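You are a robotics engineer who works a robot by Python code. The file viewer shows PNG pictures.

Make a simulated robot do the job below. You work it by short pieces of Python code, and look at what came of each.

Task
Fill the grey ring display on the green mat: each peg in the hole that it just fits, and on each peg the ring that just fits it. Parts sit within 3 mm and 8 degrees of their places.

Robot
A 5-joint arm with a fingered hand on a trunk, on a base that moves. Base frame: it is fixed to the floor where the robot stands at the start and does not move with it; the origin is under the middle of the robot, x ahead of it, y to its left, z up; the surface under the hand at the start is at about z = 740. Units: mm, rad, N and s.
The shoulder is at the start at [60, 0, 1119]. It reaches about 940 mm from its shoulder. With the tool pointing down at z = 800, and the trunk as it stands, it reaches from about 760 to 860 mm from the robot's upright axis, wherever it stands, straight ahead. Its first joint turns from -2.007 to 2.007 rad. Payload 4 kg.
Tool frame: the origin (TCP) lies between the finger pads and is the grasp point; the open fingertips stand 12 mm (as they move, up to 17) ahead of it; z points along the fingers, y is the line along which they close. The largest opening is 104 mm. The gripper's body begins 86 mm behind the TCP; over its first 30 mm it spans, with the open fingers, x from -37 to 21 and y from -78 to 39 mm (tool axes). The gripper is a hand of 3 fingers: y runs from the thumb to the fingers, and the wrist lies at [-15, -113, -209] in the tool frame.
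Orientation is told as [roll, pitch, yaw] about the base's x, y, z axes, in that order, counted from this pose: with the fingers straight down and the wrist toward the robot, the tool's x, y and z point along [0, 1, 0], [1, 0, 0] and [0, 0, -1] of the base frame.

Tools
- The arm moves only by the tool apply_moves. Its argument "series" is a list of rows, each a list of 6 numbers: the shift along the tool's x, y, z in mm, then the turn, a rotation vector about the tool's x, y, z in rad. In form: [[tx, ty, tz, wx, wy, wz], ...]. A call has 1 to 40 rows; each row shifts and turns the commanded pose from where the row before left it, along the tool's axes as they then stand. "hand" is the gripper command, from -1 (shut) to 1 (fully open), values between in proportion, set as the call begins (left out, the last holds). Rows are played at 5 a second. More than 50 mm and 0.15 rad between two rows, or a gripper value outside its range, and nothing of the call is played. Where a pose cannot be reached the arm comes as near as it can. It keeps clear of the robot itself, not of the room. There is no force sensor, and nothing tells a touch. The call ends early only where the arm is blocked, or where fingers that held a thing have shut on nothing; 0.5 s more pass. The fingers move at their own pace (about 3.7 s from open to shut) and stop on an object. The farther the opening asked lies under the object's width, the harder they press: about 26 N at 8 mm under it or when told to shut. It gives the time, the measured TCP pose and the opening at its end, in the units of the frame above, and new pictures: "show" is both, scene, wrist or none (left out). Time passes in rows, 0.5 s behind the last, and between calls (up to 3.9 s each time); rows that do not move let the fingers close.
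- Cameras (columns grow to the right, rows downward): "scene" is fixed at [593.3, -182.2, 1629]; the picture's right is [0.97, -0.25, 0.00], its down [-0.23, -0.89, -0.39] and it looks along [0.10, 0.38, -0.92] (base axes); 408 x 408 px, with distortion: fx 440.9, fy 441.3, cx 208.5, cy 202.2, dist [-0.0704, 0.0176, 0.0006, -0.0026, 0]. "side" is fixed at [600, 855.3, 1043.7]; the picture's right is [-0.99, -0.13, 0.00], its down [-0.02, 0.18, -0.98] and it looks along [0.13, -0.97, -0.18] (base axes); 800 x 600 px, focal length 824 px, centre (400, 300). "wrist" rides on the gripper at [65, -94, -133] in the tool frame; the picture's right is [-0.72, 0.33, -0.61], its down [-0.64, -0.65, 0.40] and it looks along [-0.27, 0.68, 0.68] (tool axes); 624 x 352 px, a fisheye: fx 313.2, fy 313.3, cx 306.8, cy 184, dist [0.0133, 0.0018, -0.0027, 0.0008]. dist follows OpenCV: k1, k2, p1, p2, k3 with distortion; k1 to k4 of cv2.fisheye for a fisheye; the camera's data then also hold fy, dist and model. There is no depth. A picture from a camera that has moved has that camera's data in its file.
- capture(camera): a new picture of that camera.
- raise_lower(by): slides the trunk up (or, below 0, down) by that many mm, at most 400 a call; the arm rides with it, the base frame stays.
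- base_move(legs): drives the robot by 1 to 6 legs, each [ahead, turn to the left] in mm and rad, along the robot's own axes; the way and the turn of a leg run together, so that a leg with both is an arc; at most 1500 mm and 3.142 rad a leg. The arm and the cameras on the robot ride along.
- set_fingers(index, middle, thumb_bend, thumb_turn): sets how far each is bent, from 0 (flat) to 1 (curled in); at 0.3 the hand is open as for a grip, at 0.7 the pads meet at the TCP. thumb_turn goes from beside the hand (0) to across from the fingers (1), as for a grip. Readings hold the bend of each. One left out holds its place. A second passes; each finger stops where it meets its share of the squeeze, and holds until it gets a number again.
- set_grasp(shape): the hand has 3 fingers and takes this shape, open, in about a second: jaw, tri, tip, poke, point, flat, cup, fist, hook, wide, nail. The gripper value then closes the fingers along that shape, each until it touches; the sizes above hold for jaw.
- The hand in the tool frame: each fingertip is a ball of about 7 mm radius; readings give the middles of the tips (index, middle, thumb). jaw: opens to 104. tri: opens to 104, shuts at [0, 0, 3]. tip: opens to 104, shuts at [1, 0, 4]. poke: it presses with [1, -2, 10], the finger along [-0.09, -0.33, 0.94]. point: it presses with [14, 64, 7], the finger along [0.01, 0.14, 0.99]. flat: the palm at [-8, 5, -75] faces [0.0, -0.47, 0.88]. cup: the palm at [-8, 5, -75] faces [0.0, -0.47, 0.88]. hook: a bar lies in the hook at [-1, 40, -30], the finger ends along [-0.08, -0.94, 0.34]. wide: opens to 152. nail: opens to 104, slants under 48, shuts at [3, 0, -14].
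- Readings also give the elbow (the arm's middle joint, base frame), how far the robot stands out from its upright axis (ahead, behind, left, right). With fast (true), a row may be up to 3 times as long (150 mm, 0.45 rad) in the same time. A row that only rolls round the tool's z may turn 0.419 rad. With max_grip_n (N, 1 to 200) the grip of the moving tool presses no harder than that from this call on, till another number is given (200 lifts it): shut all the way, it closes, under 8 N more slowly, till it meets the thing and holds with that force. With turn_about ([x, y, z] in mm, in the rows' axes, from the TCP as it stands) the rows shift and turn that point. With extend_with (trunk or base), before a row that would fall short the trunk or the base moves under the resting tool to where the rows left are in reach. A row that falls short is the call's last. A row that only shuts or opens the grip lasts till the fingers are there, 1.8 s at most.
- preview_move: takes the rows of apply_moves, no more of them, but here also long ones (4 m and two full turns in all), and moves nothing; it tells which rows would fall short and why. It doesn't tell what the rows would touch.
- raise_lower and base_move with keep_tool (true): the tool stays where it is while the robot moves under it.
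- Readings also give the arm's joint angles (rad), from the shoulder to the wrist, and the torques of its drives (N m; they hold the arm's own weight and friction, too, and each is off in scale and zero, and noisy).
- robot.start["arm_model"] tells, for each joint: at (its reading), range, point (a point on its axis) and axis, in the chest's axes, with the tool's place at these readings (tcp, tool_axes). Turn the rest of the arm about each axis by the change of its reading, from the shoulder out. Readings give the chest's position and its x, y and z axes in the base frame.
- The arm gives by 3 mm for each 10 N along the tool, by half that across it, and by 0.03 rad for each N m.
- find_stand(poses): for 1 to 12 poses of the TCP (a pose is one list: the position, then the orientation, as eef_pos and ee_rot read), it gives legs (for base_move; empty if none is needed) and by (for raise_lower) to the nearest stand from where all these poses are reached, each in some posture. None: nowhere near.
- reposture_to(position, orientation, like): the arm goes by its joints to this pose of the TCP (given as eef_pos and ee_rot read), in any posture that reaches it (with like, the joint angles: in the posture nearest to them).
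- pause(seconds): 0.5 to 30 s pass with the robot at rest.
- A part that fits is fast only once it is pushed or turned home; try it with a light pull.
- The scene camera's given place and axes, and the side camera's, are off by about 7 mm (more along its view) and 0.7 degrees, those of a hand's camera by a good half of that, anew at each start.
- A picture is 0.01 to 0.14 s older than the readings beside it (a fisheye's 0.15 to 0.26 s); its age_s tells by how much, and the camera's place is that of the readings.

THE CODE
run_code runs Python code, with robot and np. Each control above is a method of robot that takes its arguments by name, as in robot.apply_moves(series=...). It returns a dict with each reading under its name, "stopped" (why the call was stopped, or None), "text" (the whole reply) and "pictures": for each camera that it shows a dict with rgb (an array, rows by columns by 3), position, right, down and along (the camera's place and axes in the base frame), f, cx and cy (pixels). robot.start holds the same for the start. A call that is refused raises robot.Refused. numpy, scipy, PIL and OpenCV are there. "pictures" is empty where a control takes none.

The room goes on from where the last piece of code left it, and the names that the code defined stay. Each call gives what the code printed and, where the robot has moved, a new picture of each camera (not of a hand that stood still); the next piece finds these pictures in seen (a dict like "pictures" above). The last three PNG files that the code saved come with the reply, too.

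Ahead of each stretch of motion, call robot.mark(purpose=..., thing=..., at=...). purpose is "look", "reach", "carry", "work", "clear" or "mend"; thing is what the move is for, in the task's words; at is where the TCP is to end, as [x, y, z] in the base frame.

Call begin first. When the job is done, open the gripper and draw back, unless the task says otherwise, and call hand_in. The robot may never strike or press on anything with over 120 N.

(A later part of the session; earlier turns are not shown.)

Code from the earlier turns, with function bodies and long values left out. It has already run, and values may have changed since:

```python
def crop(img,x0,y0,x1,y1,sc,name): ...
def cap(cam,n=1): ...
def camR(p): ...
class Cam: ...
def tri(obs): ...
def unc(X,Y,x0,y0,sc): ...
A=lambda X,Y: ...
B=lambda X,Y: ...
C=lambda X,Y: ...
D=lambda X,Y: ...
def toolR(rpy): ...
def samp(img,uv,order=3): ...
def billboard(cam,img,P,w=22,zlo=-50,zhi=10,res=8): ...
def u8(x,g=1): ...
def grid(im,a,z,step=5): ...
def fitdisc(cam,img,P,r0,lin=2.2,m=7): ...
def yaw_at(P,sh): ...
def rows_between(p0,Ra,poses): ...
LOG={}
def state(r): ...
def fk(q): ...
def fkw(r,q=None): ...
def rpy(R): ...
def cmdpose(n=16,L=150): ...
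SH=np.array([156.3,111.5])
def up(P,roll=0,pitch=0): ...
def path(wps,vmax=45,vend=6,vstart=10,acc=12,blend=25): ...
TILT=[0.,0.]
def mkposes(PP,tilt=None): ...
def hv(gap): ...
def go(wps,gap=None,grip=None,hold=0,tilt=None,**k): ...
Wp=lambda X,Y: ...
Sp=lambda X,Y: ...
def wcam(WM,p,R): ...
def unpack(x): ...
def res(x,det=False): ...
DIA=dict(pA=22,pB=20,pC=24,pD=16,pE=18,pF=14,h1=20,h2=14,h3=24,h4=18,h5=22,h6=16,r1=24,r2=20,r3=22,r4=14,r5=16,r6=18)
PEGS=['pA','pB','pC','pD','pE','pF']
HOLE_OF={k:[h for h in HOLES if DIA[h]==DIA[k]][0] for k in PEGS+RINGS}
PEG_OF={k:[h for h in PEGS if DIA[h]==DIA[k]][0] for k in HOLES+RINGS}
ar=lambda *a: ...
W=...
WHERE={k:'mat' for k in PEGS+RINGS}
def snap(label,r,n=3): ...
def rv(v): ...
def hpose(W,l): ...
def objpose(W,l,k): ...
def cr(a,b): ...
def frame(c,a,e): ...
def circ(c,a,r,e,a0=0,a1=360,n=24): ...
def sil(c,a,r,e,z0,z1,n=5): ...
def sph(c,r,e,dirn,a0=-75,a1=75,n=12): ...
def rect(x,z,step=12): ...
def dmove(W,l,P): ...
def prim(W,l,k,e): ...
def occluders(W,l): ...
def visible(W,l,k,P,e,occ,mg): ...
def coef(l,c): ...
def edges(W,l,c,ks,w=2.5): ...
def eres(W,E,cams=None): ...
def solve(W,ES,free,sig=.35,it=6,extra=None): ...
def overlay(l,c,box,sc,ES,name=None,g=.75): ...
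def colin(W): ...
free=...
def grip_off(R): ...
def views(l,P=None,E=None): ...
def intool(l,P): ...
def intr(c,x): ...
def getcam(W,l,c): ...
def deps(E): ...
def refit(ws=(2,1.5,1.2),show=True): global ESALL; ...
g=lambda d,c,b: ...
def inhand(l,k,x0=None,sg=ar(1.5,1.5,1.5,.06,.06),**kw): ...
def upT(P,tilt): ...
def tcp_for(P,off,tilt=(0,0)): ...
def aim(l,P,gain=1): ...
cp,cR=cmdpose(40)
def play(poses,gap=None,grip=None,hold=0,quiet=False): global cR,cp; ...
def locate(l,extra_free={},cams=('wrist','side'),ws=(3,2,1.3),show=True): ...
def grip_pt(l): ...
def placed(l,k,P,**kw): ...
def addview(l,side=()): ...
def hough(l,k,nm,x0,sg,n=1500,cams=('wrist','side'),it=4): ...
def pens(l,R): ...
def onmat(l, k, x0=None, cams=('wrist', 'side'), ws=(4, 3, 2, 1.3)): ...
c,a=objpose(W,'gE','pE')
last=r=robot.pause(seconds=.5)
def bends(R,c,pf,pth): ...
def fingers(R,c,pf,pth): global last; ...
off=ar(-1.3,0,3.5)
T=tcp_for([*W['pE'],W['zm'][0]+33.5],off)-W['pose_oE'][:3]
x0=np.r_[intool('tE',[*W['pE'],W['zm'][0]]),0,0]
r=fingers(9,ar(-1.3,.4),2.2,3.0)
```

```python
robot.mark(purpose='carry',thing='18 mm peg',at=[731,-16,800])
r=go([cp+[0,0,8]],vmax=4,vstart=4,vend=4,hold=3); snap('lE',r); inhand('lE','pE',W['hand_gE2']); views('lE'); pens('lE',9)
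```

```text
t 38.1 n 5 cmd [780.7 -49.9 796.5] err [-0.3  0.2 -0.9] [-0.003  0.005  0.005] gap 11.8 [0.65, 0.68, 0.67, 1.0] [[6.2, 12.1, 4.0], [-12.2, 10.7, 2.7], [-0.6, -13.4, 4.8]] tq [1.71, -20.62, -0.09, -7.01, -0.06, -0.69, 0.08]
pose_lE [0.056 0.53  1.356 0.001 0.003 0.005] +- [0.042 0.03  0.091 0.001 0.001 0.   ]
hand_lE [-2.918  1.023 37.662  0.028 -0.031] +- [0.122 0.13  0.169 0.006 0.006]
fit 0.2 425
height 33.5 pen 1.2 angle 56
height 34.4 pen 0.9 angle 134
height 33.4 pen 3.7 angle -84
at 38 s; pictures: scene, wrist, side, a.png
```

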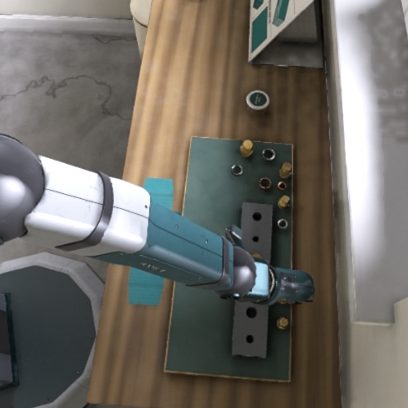

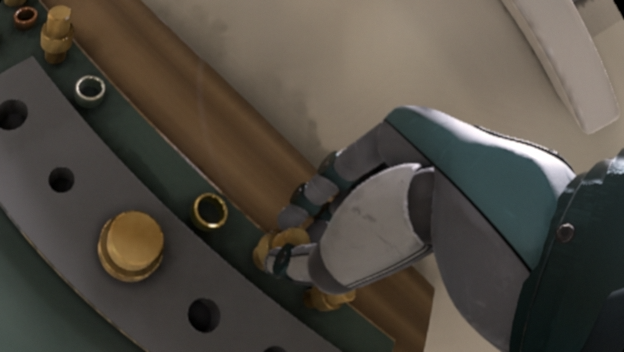

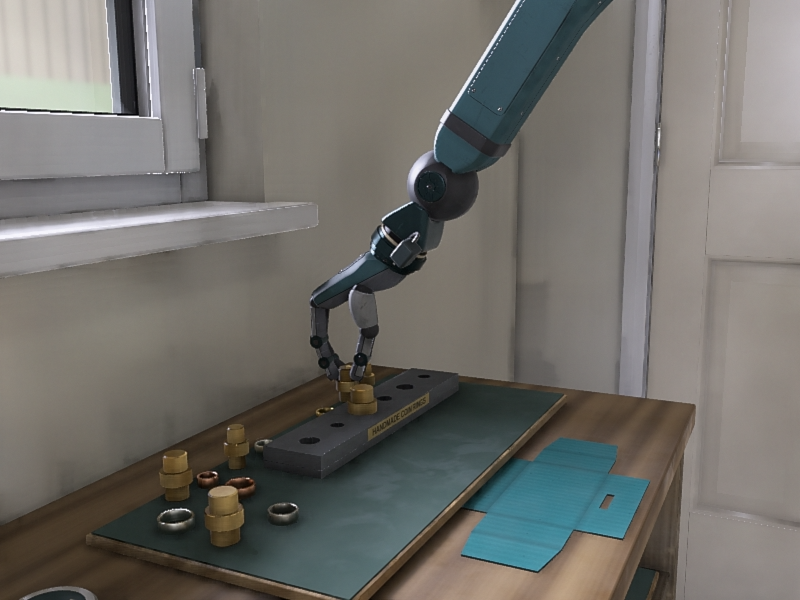

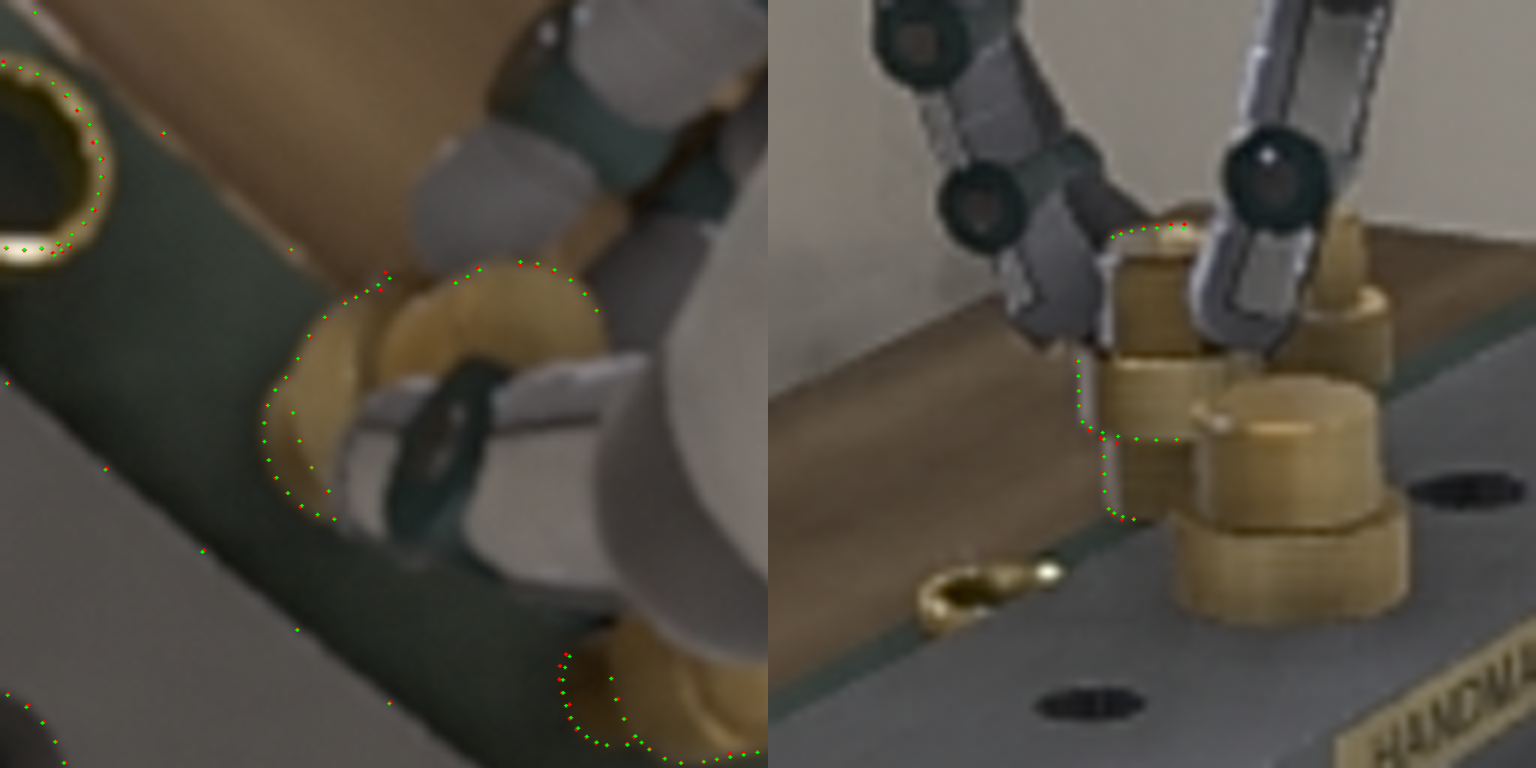

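```python
def mkposes(PP,tilt=None,frac=None):
    global TILT
    if tilt is not None: TILT=list(tilt)
    tilt=TILT; n=len(PP); frac=(.6 if n>6 else 1) if frac is None else frac
    e0=rpy(cR)-np.array([0,0,yaw_at(cp,SH)]); e1=np.array([tilt[0],tilt[1],-tilt[0]*1.327])
    return [(p,toolR(e0+(e1-e0)*min(1,(i+1)/n/frac)+np.array([0,0,yaw_at(p,SH)]))) for i,p in enumerate(PP)]
def report(l,k):
    c,a=objpose(W,l,k); h=HOLE_OF[k]
    ref=np.r_[W[h],W['zd']+.4] if k in PEGS else pegtop(PEG_OF[k])
    e=c-ref; print('>> underside minus mouth',e.round(2),'axis',a[:2].round(3)); return e,a
T,tilt=aim('lE',[*W['h4'],W['zd'][0]+3],gain=.8)
r=go([[cp[0],cp[1],T[2]+14],T+[0,0,14],T],tilt=tilt,hold=3,vstart=5,vmax=14,acc=3,vend=3,blend=8)
if not r['stopped']:
    snap('hE',r); inhand('hE','pE',W['hand_lE']); views('hE'); e,a=report('hE','pE')
```

```text
t 40.8 n 13 cmd [731.4 -16.  813.6] err [ 0.2  1.4 -0.2] [-0.002  0.002  0.001] gap 11.8 [0.65, 0.68, 0.67, 1.0] [[6.2, 12.1, 4.0], [-12.4, 10.2, 3.3], [-0.6, -13.4, 4.8]] tq [1.2, -18.87, 0.9, -6.45, -0.03, -0.64, 0.06]
pose_hE [0.475 0.64  1.017 0.002 0.001 0.002] +- [0.059 0.055 0.066 0.001 0.001 0.   ]
hand_hE [-3.058  1.015 37.791  0.036 -0.029] +- [0.114 0.119 0.144 0.005 0.006]
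fit 0.18 494
>> underside minus mouth [0.32 0.07 2.12] axis [0.001 0.011]
at 41 s; pictures: scene, wrist, side, a.png
```

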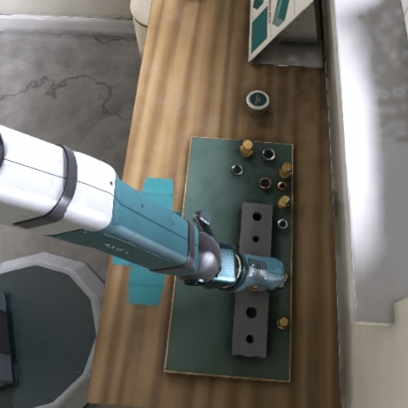

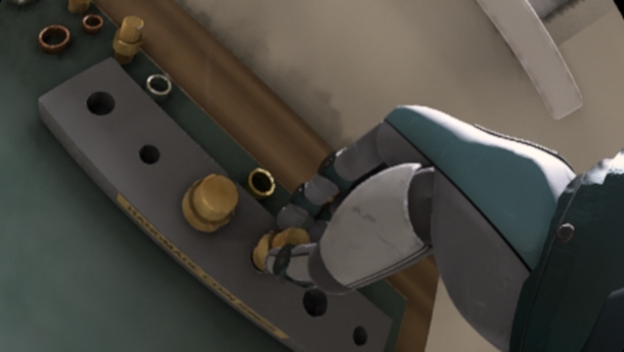

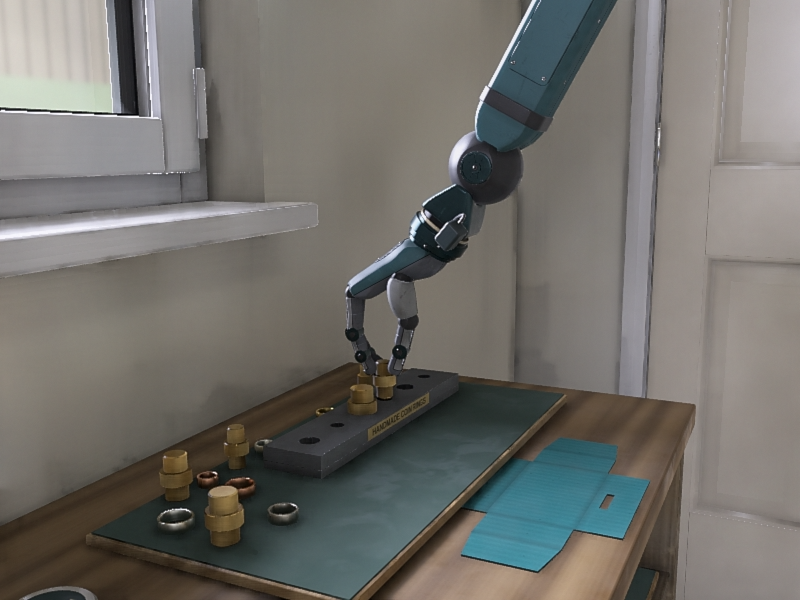

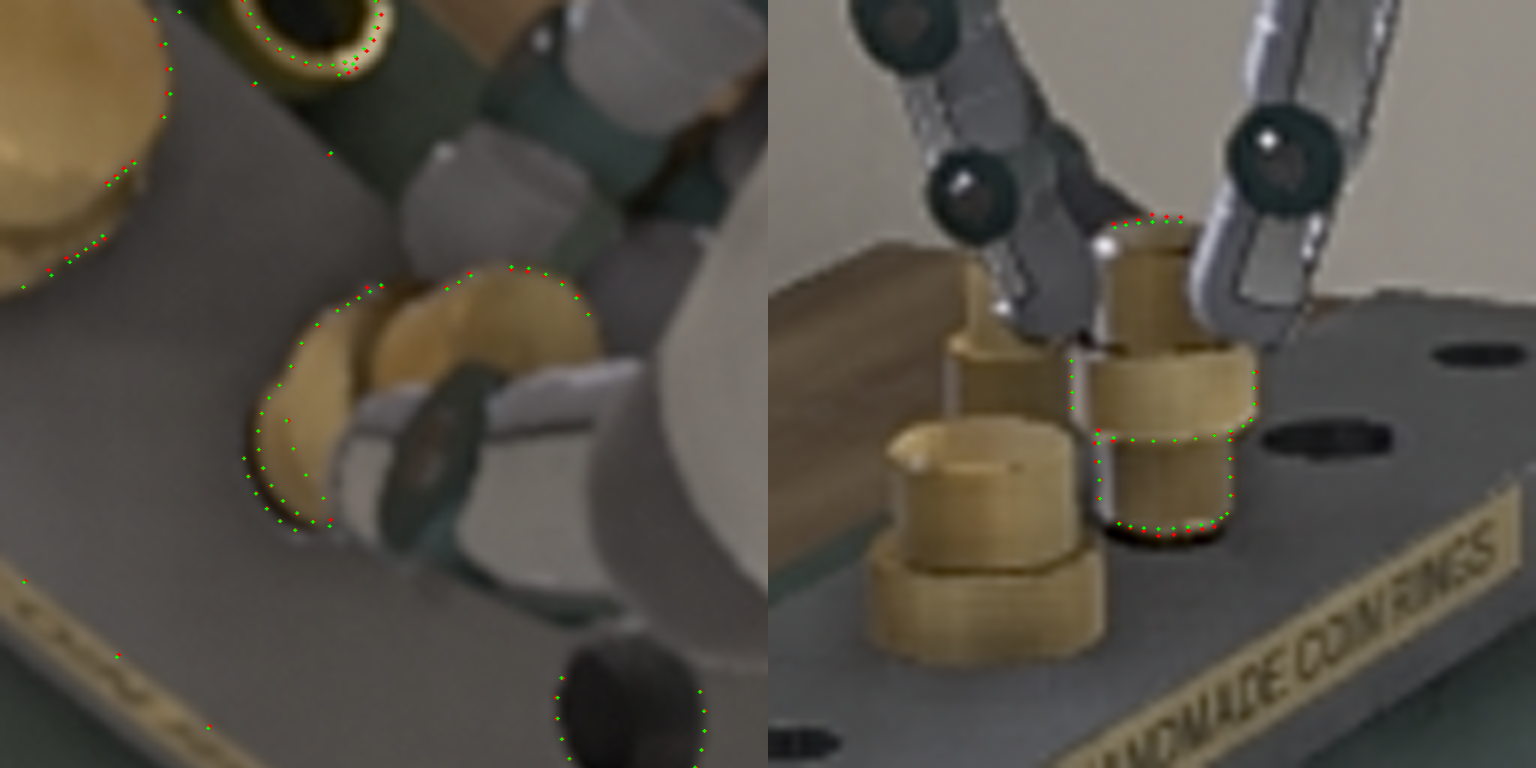

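```python
def enter(e,depth=2.5):
    p0=cp.copy(); n=max(3,int(np.ceil((e[2]+depth)/1.2))); zs=-np.linspace(0,e[2]+depth,n+1)[1:]
    return play(mkposes([p0+[-e[0],-e[1],z] for z in zs]),hold=3)
robot.mark(purpose='work',thing='18 mm peg into its hole',at=[float(v) for v in (cp-e-[0,0,13]).round()])
r=enter(e); snap('iE',r); inhand('iE','pE',W['hand_hE']); views('iE'); e,a=report('iE','pE')
```

```text
t 42.3 n 7 cmd [731.  -16.1 809. ] err [-0.7 -0.  -1.3] [-0.002  0.002 -0.001] gap 11.8 [0.65, 0.68, 0.67, 1.0] [[6.2, 12.1, 4.0], [-12.4, 10.2, 3.3], [-0.6, -13.4, 4.8]] tq [1.51, -19.58, 0.52, -6.5, -0.03, -0.57, 0.11]
pose_iE [-0.283  0.66   0.953 -0.     0.     0.002] +- [0.056 0.055 0.065 0.001 0.001 0.   ]
hand_iE [-3.197  1.887 37.648  0.041 -0.057] +- [0.222 0.212 0.164 0.01  0.009]
fit 0.15 452
>> underside minus mouth [ 0.08 -0.45 -2.44] axis [-0.025  0.027]
at 42 s; pictures: scene, wrist, side, a.png
```

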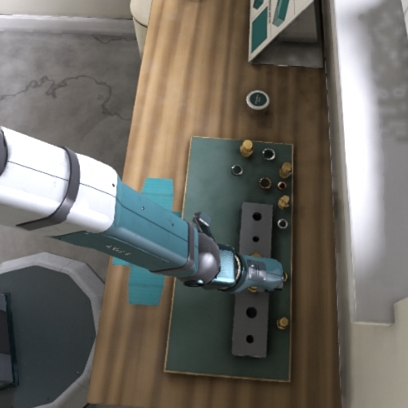

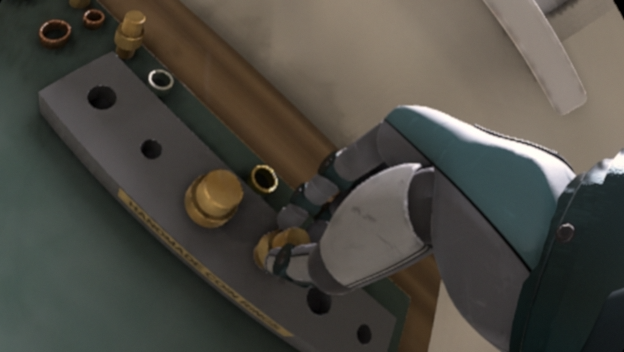

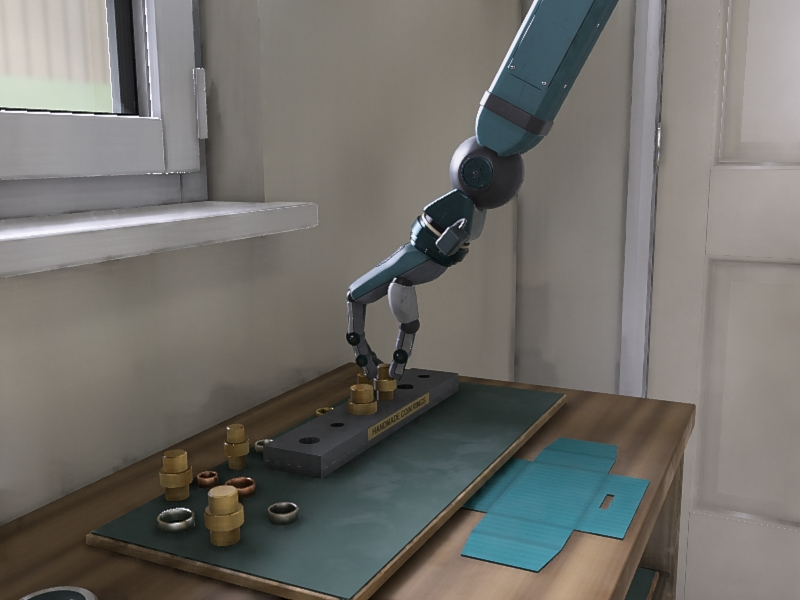

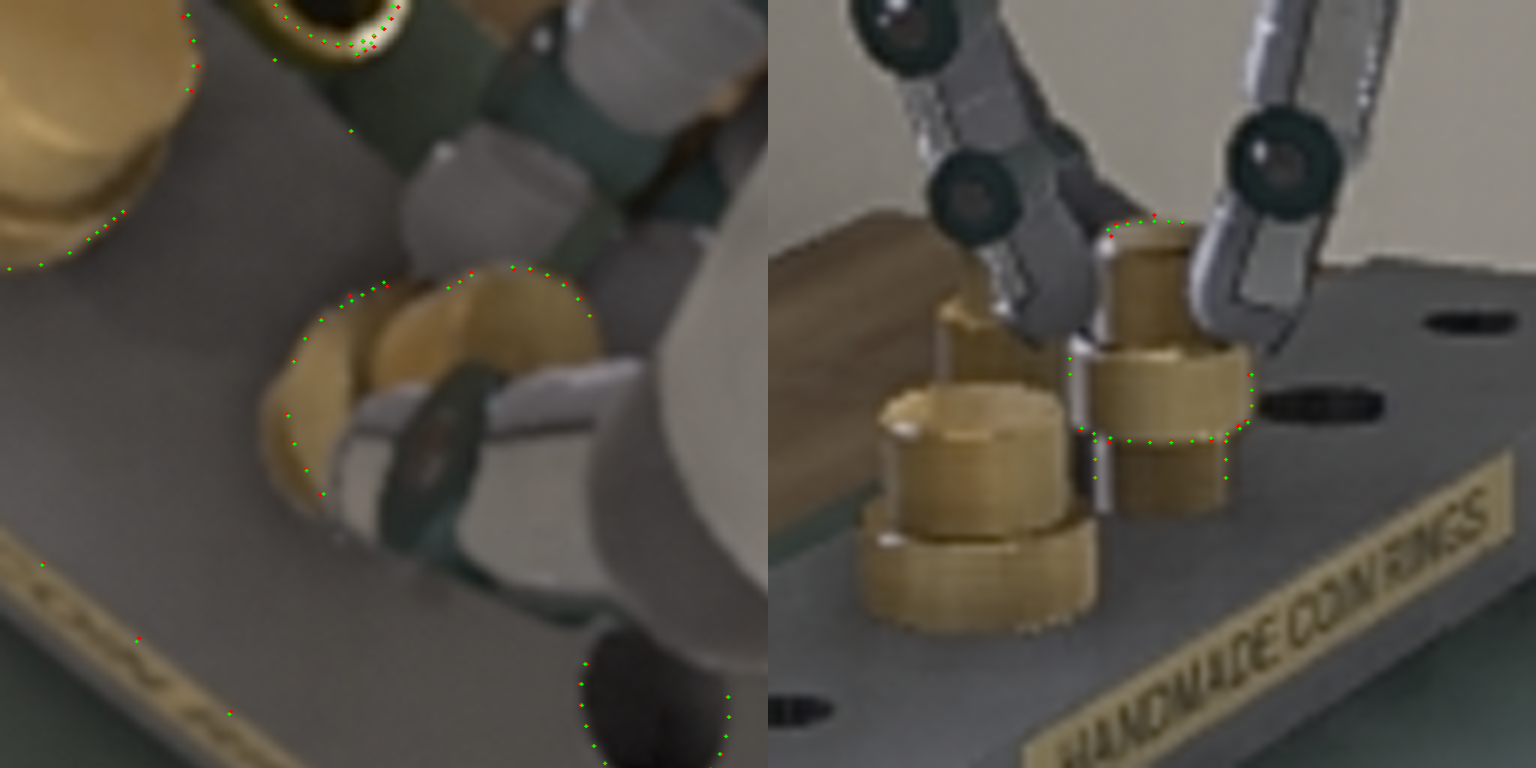

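```python
def seat(l,k,depth):
    gp,h=grip_pt(l); p,R=hpose(W,l); g=p+R@gp; d=np.r_[W[HOLE_OF[k]],W['zd'][0]+.4-depth+h]-g; print('move',d)
    p0=cp.copy(); n=max(3,int(np.ceil(-d[2]/2.5)))
    return play(mkposes([p0+d*ar(min(1,2*t),min(1,2*t),t) for t in np.arange(1,n+1)/n]))
r=seat('iE','pE',13)
if abs(r['eef_pos'][2]-cp[2]+.7)<1.8:
    robot.mark(purpose='clear',thing='18 mm peg',at=[float(v) for v in (cp+[0,0,30]).round()])
    r=play([],gap=27,hold=3); print(r['shape']); snap('oE2',r); placed('oE2','pE',np.r_[W['h4'],W['zd']-13.6]); views('oE2')
```

```text
move [  0.764  -0.465 -10.62 ]
t 43.6 n 5 cmd [731.8 -16.5 798.4] err [-0.   1.7 -0.6] [-0.002  0.002 -0.001] gap 11.7 [0.66, 0.68, 0.67, 1.0] [[6.2, 12.1, 4.0], [-12.4, 10.2, 3.3], [-0.6, -13.4, 4.8]] tq [1.07, -20.09, 0.29, -6.55, -0.04, -0.77, 0.07]
t 45.0 n 3 cmd [731.8 -16.5 798.4] err [ 0.2  1.6 -0.2] [-0.002  0.002 -0.001] gap 26.3 [0.59, 0.6, 0.6, 1.0] [[6.8, 21.1, 3.8], [-10.6, 21.2, 4.7], [0.3, -22.4, 3.2]] tq [1.03, -19.12, 0.4, -6.03, -0.03, -0.58, 0.05]
jaw
pose_oE2 [0.158 0.945 0.941 0.001 0.001 0.003] +- [0.051 0.044 0.064 0.001 0.001 0.   ]
w_pE [731.345 -17.982 760.815  -0.001   0.022] +- [0.265 0.255 0.136 0.009 0.01 ]
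fit 0.19 408
offset from place [ 0.408 -0.512  0.145]
at 45 s; pictures: scene, wrist, side, a.png
```

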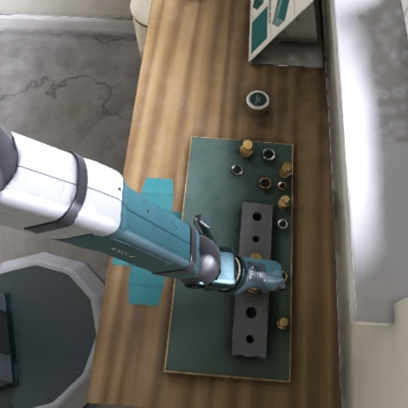

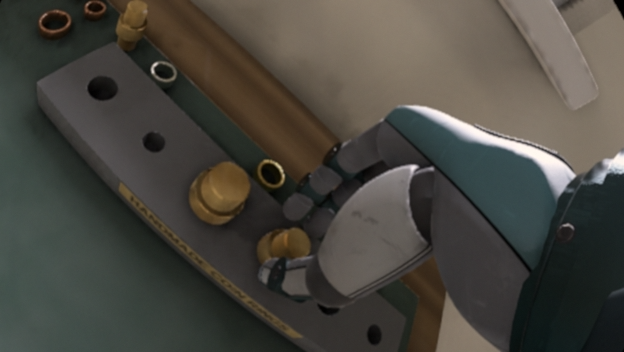

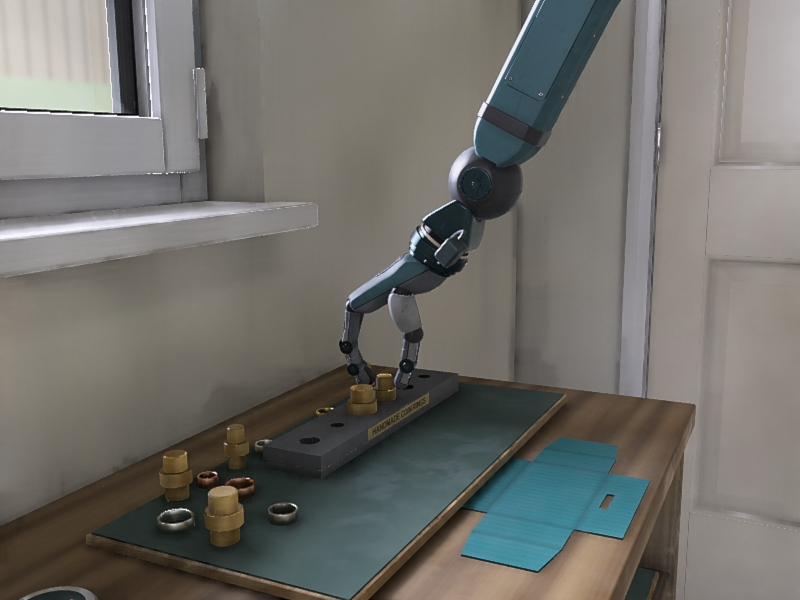

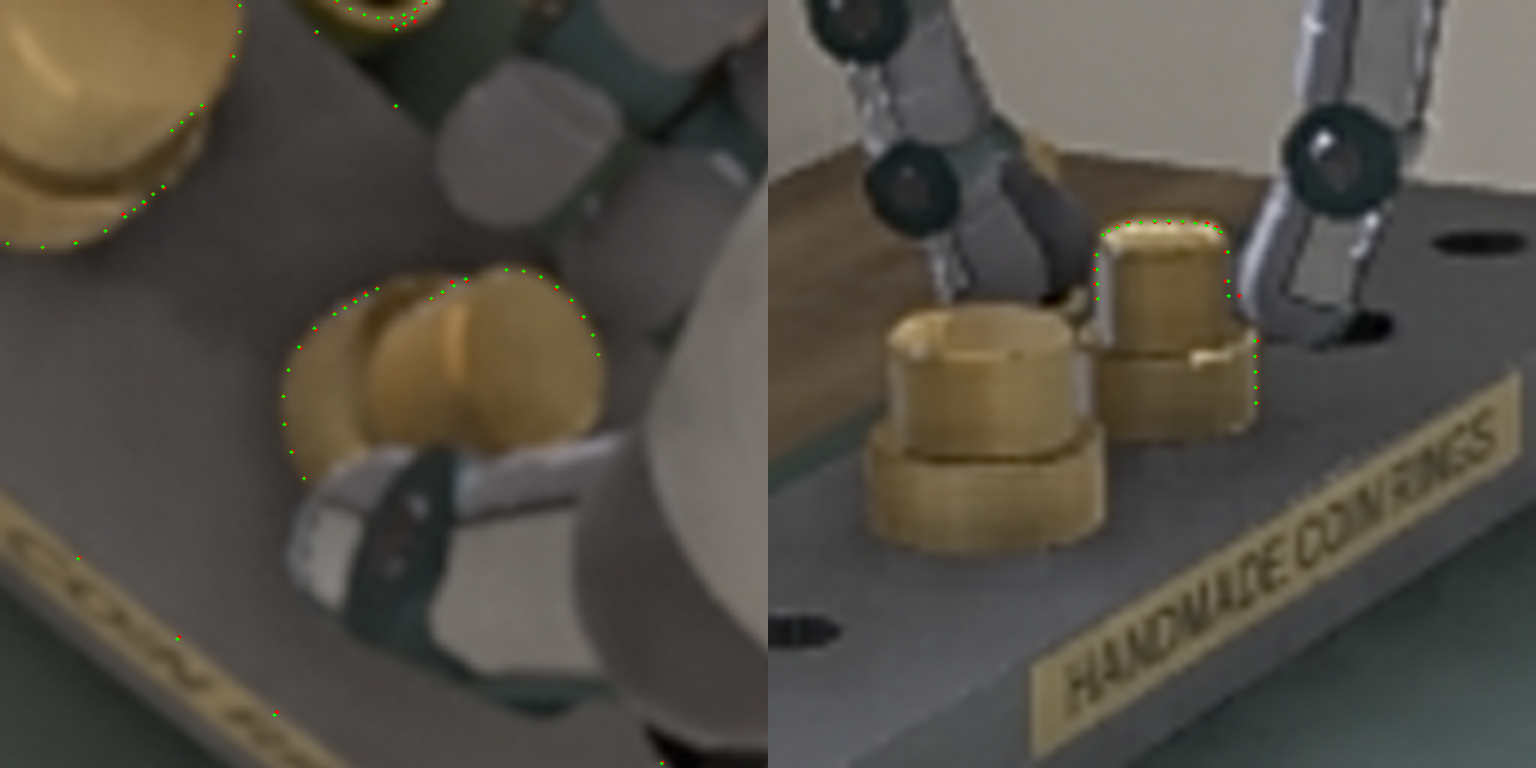

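```python
def fixpeg(k):
    x=W['w_'+k]; W['w_'+k]=ar(x[0]+28*x[3],x[1]+28*x[4],x[2],0,0); free['w_'+k]=(None,ar(1,1,1,1e-5,1e-5))
def pegtop(k): x=W['w_'+k]; return x[:3]+40*ar(x[3],x[4],1)
addview('hE',['pE','pC']); addview('oE2',['pE']); fixpeg('pC'); fixpeg('pE')
refit(ws=(1.5,1.2),show=False); print({k:W[k] for k in ['zm','zd','pF','h2','h3','w_pC','h4','w_pE']})
BIAS=ar(.3,.3,1.15)
off=ar(-1.7,0,3.5)
T=tcp_for([*W['pF'],W['zm'][0]+33.3],off)-BIAS
robot.mark(purpose='reach',thing='14 mm peg',at=[float(v) for v in T.round()])
r=go([[cp[0],cp[1],828],[T[0],T[1],826],T],vmax=18,vstart=6,vend=4,acc=5,blend=12,hold=3,tilt=[0,0],gap=24)
snap('atF',r); locate('atF'); print(intool('atF',[*W['pF'],W['zm'][0]+33.3]),off); views('atF')
```

```text
0.1874571592560934 5526
{'zm': array([752.678]), 'zd': array([774.317]), 'pF': array([766.278, -99.015]), 'h2': array([765.259,  76.172]), 'h3': array([748.096,  29.246]), 'w_pC': array([748.093,  29.355, 760.814,   0.   ,   0.   ]), 'h4': array([730.935, -17.678]), 'w_pE': array([731.35 , -17.631, 760.818,   0.   ,   0.   ])}
t 47.9 n 14 cmd [766.6 -97.7 788.3] err [-1.2  0.6 -0.6] [ 0.001  0.003 -0.   ] gap 22.1 [0.6, 0.61, 0.61, 1.0] [[6.4, 18.9, 3.8], [-10.9, 19.0, 3.9], [0.4, -20.1, 3.1]] tq [1.02, -20.73, 0.58, -6.94, -0.04, -0.67, 0.11]
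pose_atF [-0.126  0.788  2.064  0.004  0.002  0.002] +- [0.044 0.025 0.081 0.001 0.001 0.   ]
fit 0.19 272
[-2.025  0.582  4.406] [-1.7  0.   3.5]
at 48 s; pictures: scene, wrist, side, a.png
```

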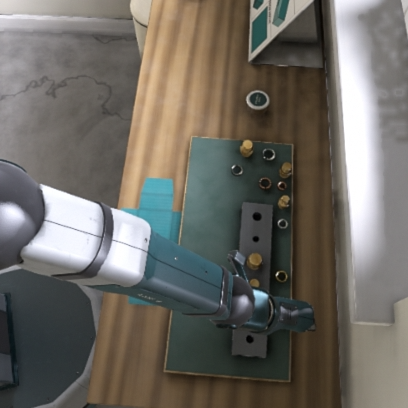

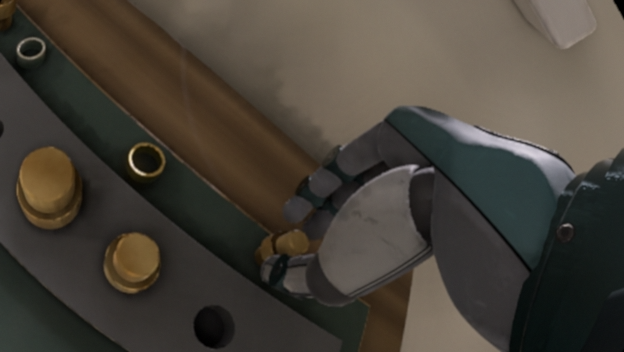

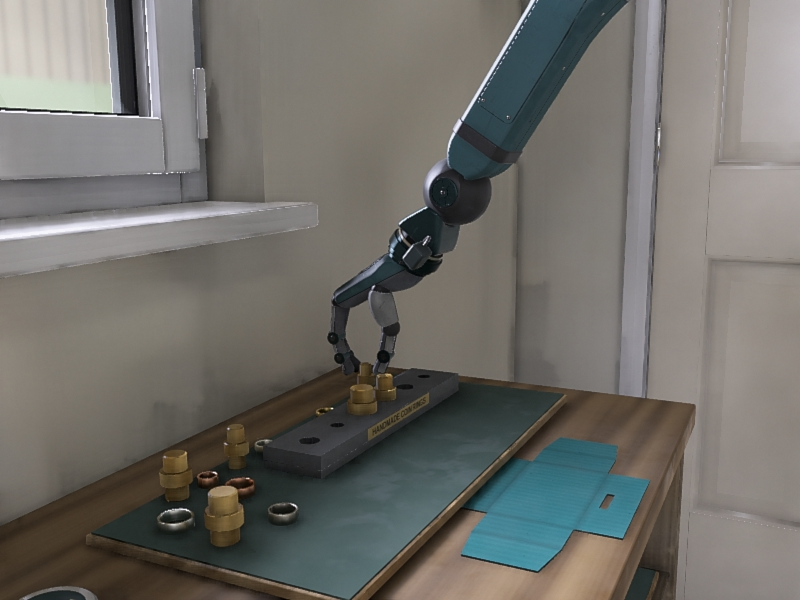

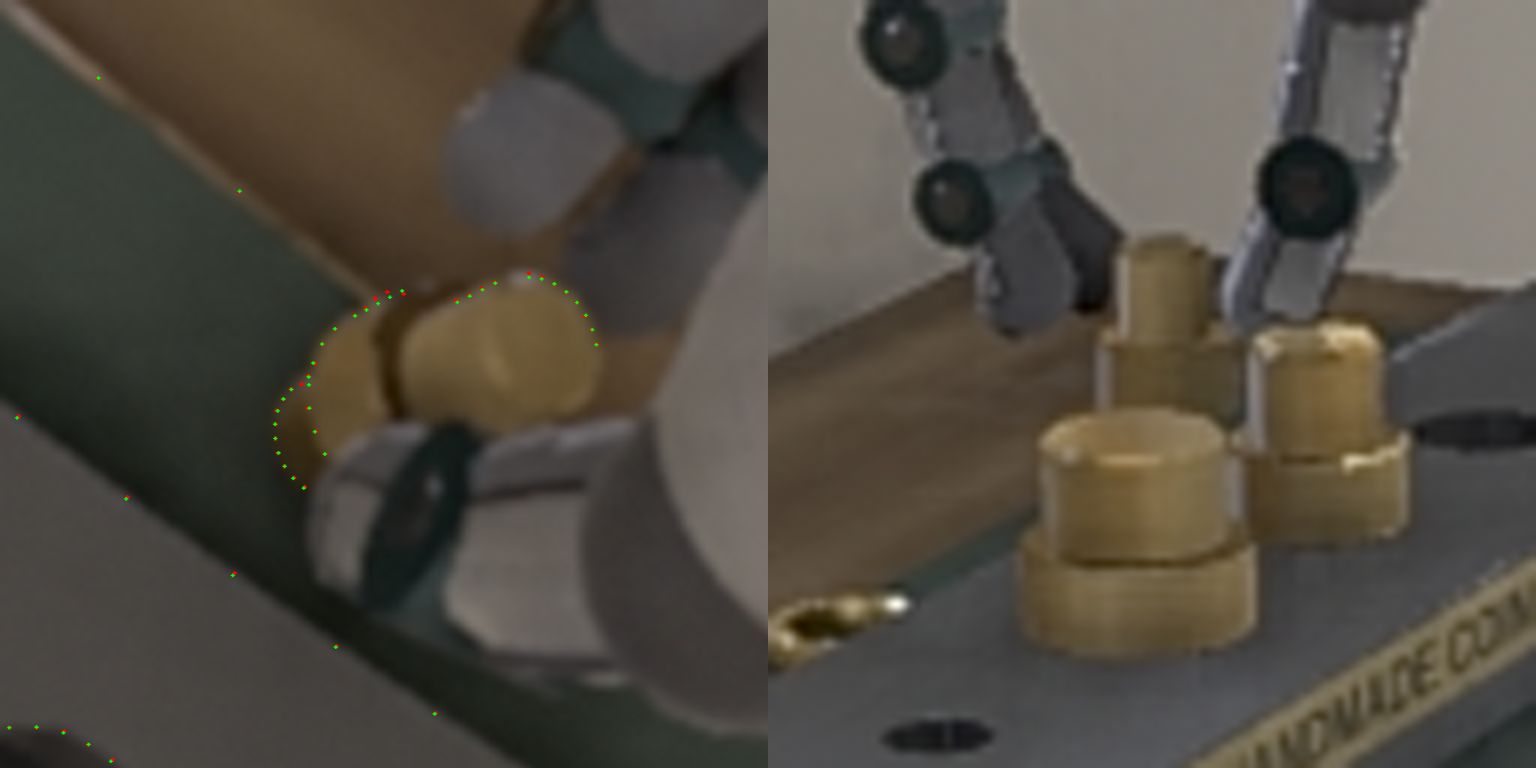

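```python
x0=np.r_[intool('atF',[*W['pF'],W['zm'][0]]),0,0]
r=fingers(7,x0[:2]+[.1,.8],2.2,3.0)
snap('gF',r); inhand('gF','pF',x0); views('gF'); pens('gF',7); print(x0)
```

```text
t 49.2 want y [  9.8   8.9 -10.5] got [[5.4, 10.2, 3.4], [-11.4, 9.1, 4.7], [0.8, -11.7, 3.2]] [0.67, 0.68, 0.67, 1.0] 8.1 None tq [0.91, -19.47, 0.38, -6.34, -0.05, -0.62, 0.13]
pose_gF [0.233 0.738 2.387 0.002 0.002 0.002] +- [0.054 0.028 0.126 0.001 0.001 0.   ]
hand_gF [-1.36  -0.403 37.328  0.002  0.011] +- [0.145 0.183 0.299 0.006 0.007]
fit 0.2 276
height 34.1 pen 1.6 angle 57
height 32.7 pen 0.2 angle 138
height 34.0 pen 3.3 angle -80
[-2.125  0.706 37.706  0.     0.   ]
at 49 s; pictures: scene, wrist, side, a.png
```

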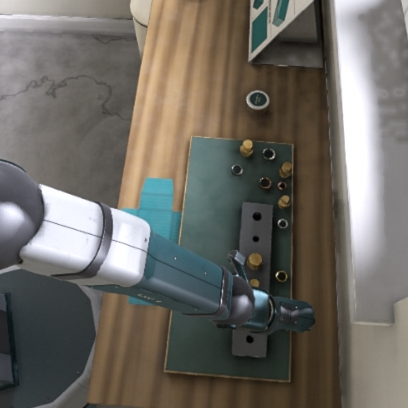

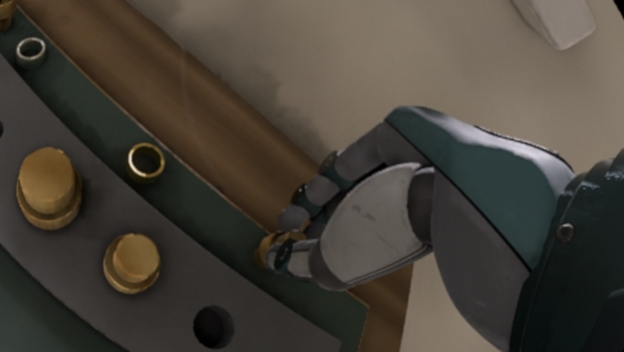

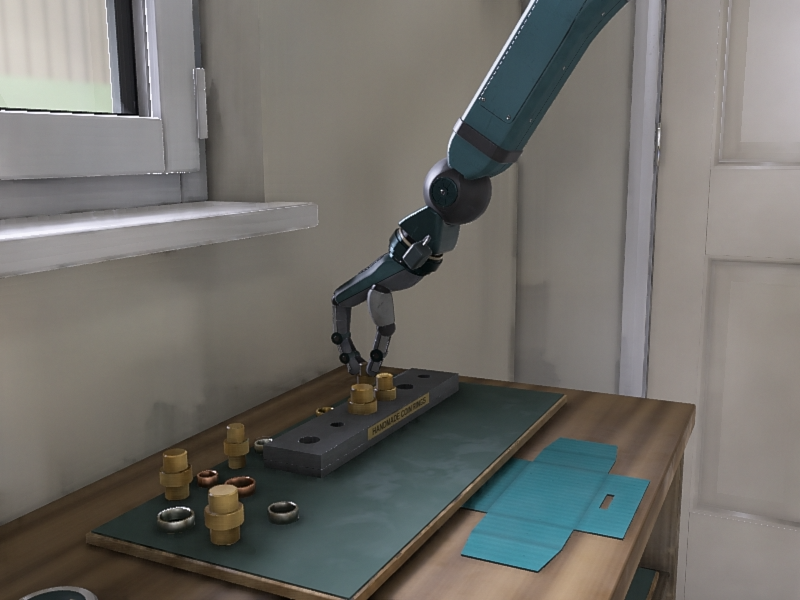

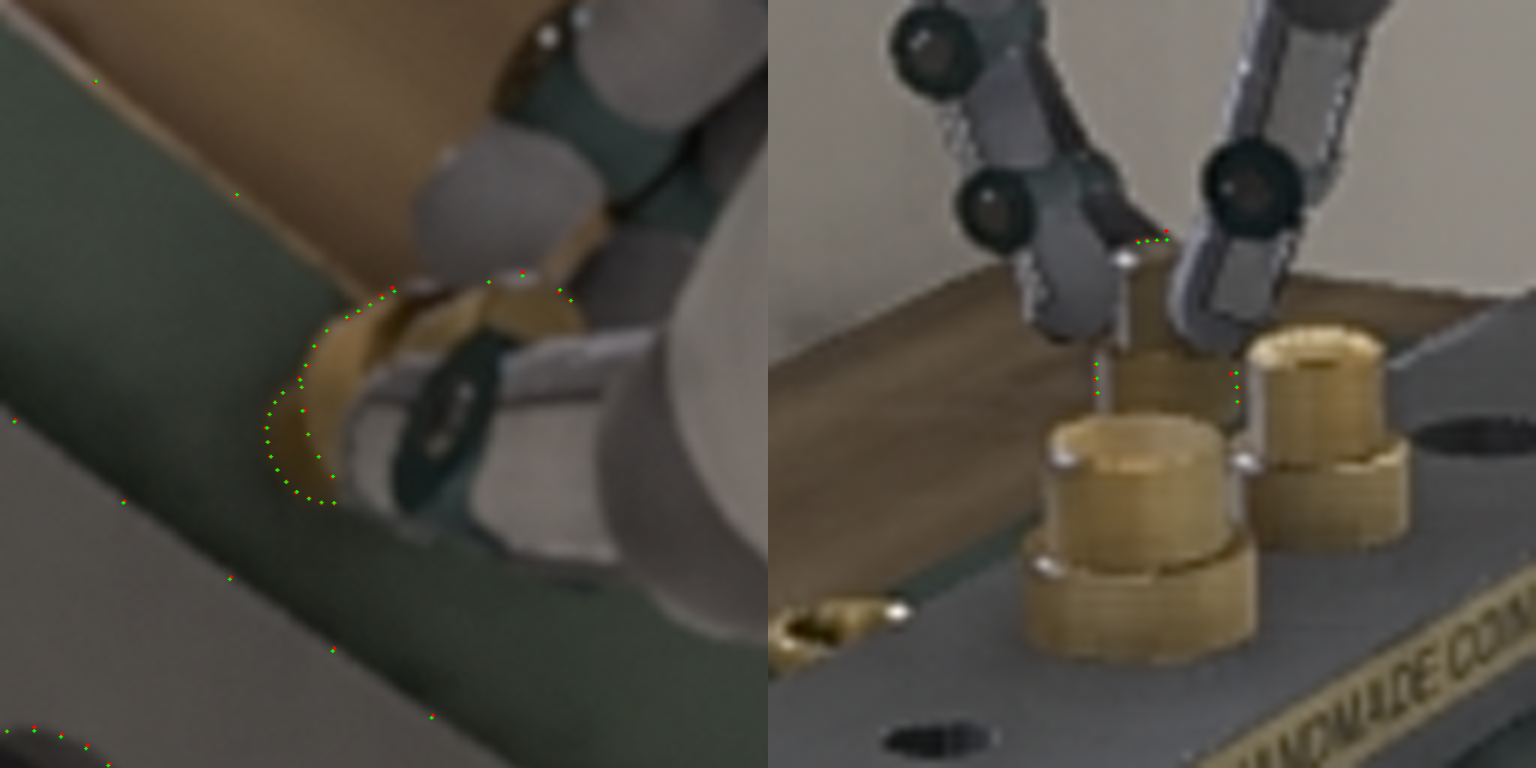

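```python
def lift_check(l0,l,k,dz=12):
    r=go([cp+[0,0,dz]],vmax=6,vstart=4,vend=5,hold=3); snap(l,r,2); inhand(l,k,W['hand_'+l0]); 
    d=W['hand_'+l]-W['hand_'+l0]; n=sum(e['ok'].sum() for e in LOG[l]['E'] if e['k']==k); m=np.median(np.abs(np.concatenate([eres(W,e) for e in LOG[l]['E'] if e['k']==k])))
    print('change',d,n,m); return abs(d[2])<1.6 and m<.35 and not r['stopped']
robot.mark(purpose='carry',thing='14 mm peg',at=[765,78,799])
if lift_check('gF','lF','pF'):
    T,tilt=aim('lF',[*W['h2'],W['zd'][0]+3],gain=.8); T=T+W['pose_lF'][:3]-ar(.4,-.3,1)
    r=go([[cp[0],cp[1],848],[T[0],T[1],848],T],tilt=tilt,hold=3,vstart=6,vmax=25,acc=4,vend=3,blend=18)
    if not r['stopped']:
        snap('hF',r); inhand('hF','pF',W['hand_lF']); views('hF'); e,a=report('hF','pF')
else: views('lF')
```

```text
t 50.5 n 6 cmd [766.6 -97.7 800.3] err [0.5 0.3 0.8] [ 0.001  0.003 -0.   ] gap 7.6 [0.67, 0.67, 0.67, 1.0] [[5.2, 12.0, 4.1], [-9.9, 11.6, 4.5], [-1.0, -10.2, 0.7]] tq [1.79, -20.44, 0.69, -7.51, -0.03, -0.6, 0.07]
pose_lF [0.251 0.92  2.249 0.004 0.    0.003] +- [0.056 0.034 0.132 0.001 0.001 0.   ]
hand_lF [-1.801 -0.071 36.509  0.005  0.052] +- [0.117 0.136 0.21  0.006 0.006]
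fit 0.19 316
change [-0.441  0.332 -0.82   0.003  0.041] 69 0.16981775774829105
t 54.2 n 18 cmd [763.6  78.2 812.8] err [-0.2  0.6  0.1] [-0.001 -0.     0.   ] gap 7.6 [0.67, 0.67, 0.67, 1.0] [[5.2, 12.0, 4.1], [-9.9, 11.6, 4.5], [-1.0, -10.2, 0.7]] tq [1.65, -20.05, 0.05, -6.08, -0.16, -0.71, 0.19]
pose_hF [0.573 0.147 0.553 0.001 0.    0.003] +- [0.054 0.075 0.085 0.001 0.001 0.   ]
hand_hF [-1.848 -0.07  36.746 -0.002  0.057] +- [0.106 0.103 0.124 0.006 0.005]
fit 0.2 557
>> underside minus mouth [0.17 0.44 1.91] axis [ 0.015 -0.008]
at 54 s; pictures: scene, wrist, side, a.png
```

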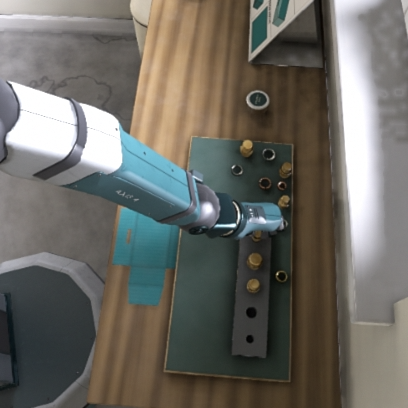

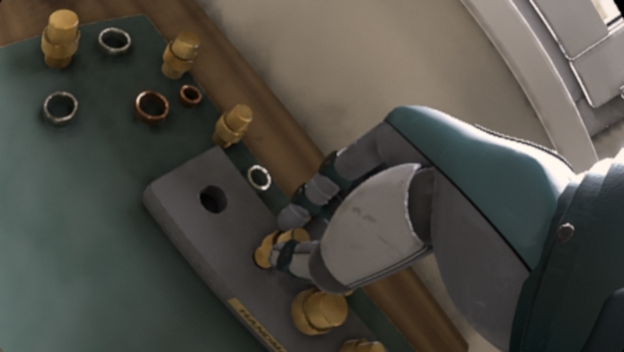

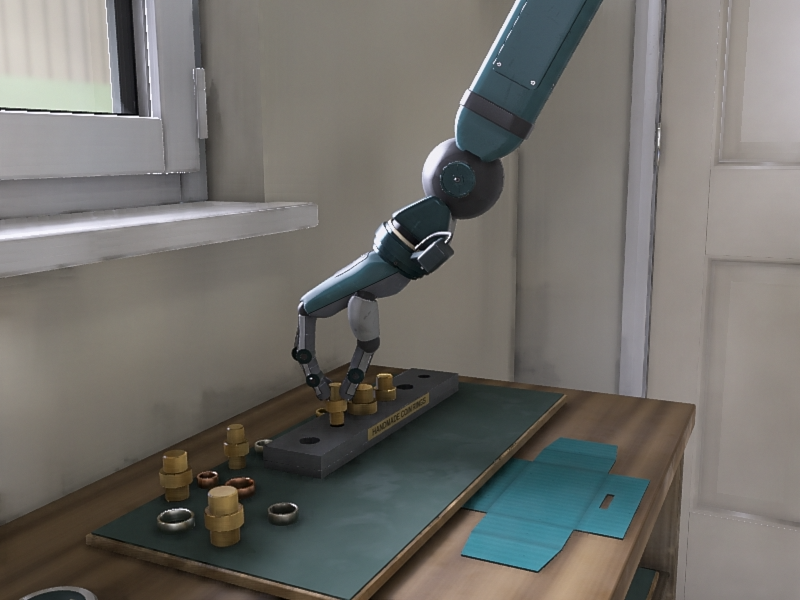

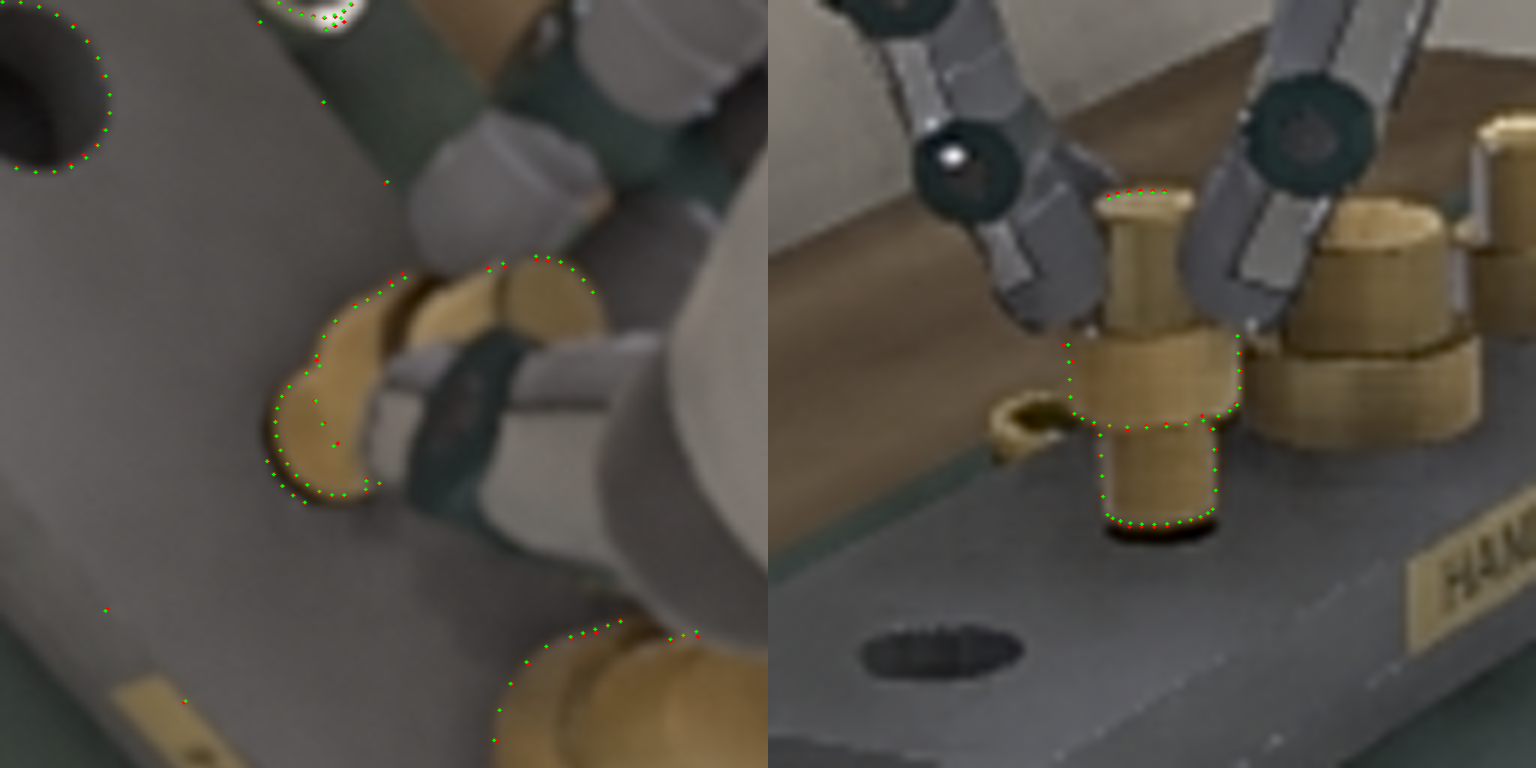

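```python
def finish_peg(l,k,depth,gap):
    r=seat(l,k,depth)
    if abs(r['eef_pos'][2]-cp[2]+.4)<1.9:
        robot.mark(purpose='clear',thing='%d mm peg'%DIA[k],at=[float(v) for v in (cp+[0,0,30]).round()])
        lo='rel'+k; r=play([],gap=gap,hold=3); snap(lo,r); placed(lo,k,np.r_[W[HOLE_OF[k]],W['zd']-13.6]); views(lo); return True
    print('load on the arm'); return False
robot.mark(purpose='work',thing='14 mm peg into its hole',at=[float(v) for v in (cp-e-[0,0,13]).round()])
r=enter(e); snap('iF',r); inhand('iF','pF',W['hand_hF']); views('iF'); e,a=report('iF','pF')
if e[2]<-1.9 and np.hypot(*e[:2])<.9: finish_peg('iF','pF',13,25)
```

```text
t 55.7 n 7 cmd [763.4  77.8 808.4] err [ 0.   1.1 -1. ] [-0.001 -0.     0.001] gap 7.6 [0.67, 0.67, 0.67, 1.0] [[5.2, 12.0, 4.1], [-9.9, 11.6, 4.5], [-1.0, -10.2, 0.7]] tq [1.58, -19.7, 0.51, -6.7, 0.0, -0.68, 0.07]
pose_iF [0.841 0.532 0.368 0.    0.    0.004] +- [0.053 0.073 0.084 0.001 0.001 0.   ]
hand_iF [-2.282  0.244 36.375  0.025  0.036] +- [0.192 0.198 0.15  0.009 0.009]
fit 0.19 526
>> underside minus mouth [ 0.54 -0.09 -2.3 ] axis [-0.004  0.021]
move [ -0.412  -0.605 -10.721]
t 57.0 n 5 cmd [763.   77.2 797.7] err [-1.5  1.3 -0.4] [-0.001 -0.     0.002] gap 7.7 [0.67, 0.67, 0.67, 1.0] [[5.2, 12.0, 4.1], [-9.9, 11.6, 4.5], [-1.0, -10.2, 0.7]] tq [0.72, -19.44, 0.16, -6.05, -0.14, -0.67, 0.06]
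t 58.5 n 3 cmd [763.   77.2 797.7] err [-1.7  1.4 -0.4] [-0.001 -0.     0.002] gap 24.9 [0.61, 0.6, 0.61, 1.0] [[5.6, 18.4, 4.0], [-10.5, 20.0, 4.1], [0.2, -20.0, 2.9]] tq [1.3, -19.37, 0.74, -6.55, -0.07, -0.73, 0.08]
pose_relpF [-0.289  0.874  0.95   0.001  0.     0.005] +- [0.054 0.069 0.079 0.001 0.001 0.   ]
w_pF [765.212  76.183 760.805  -0.009   0.01 ] +- [0.234 0.217 0.112 0.008 0.008]
fit 0.19 486
offset from place [-0.047  0.011  0.087]
at 58 s; pictures: scene, wrist, side, a.png
```

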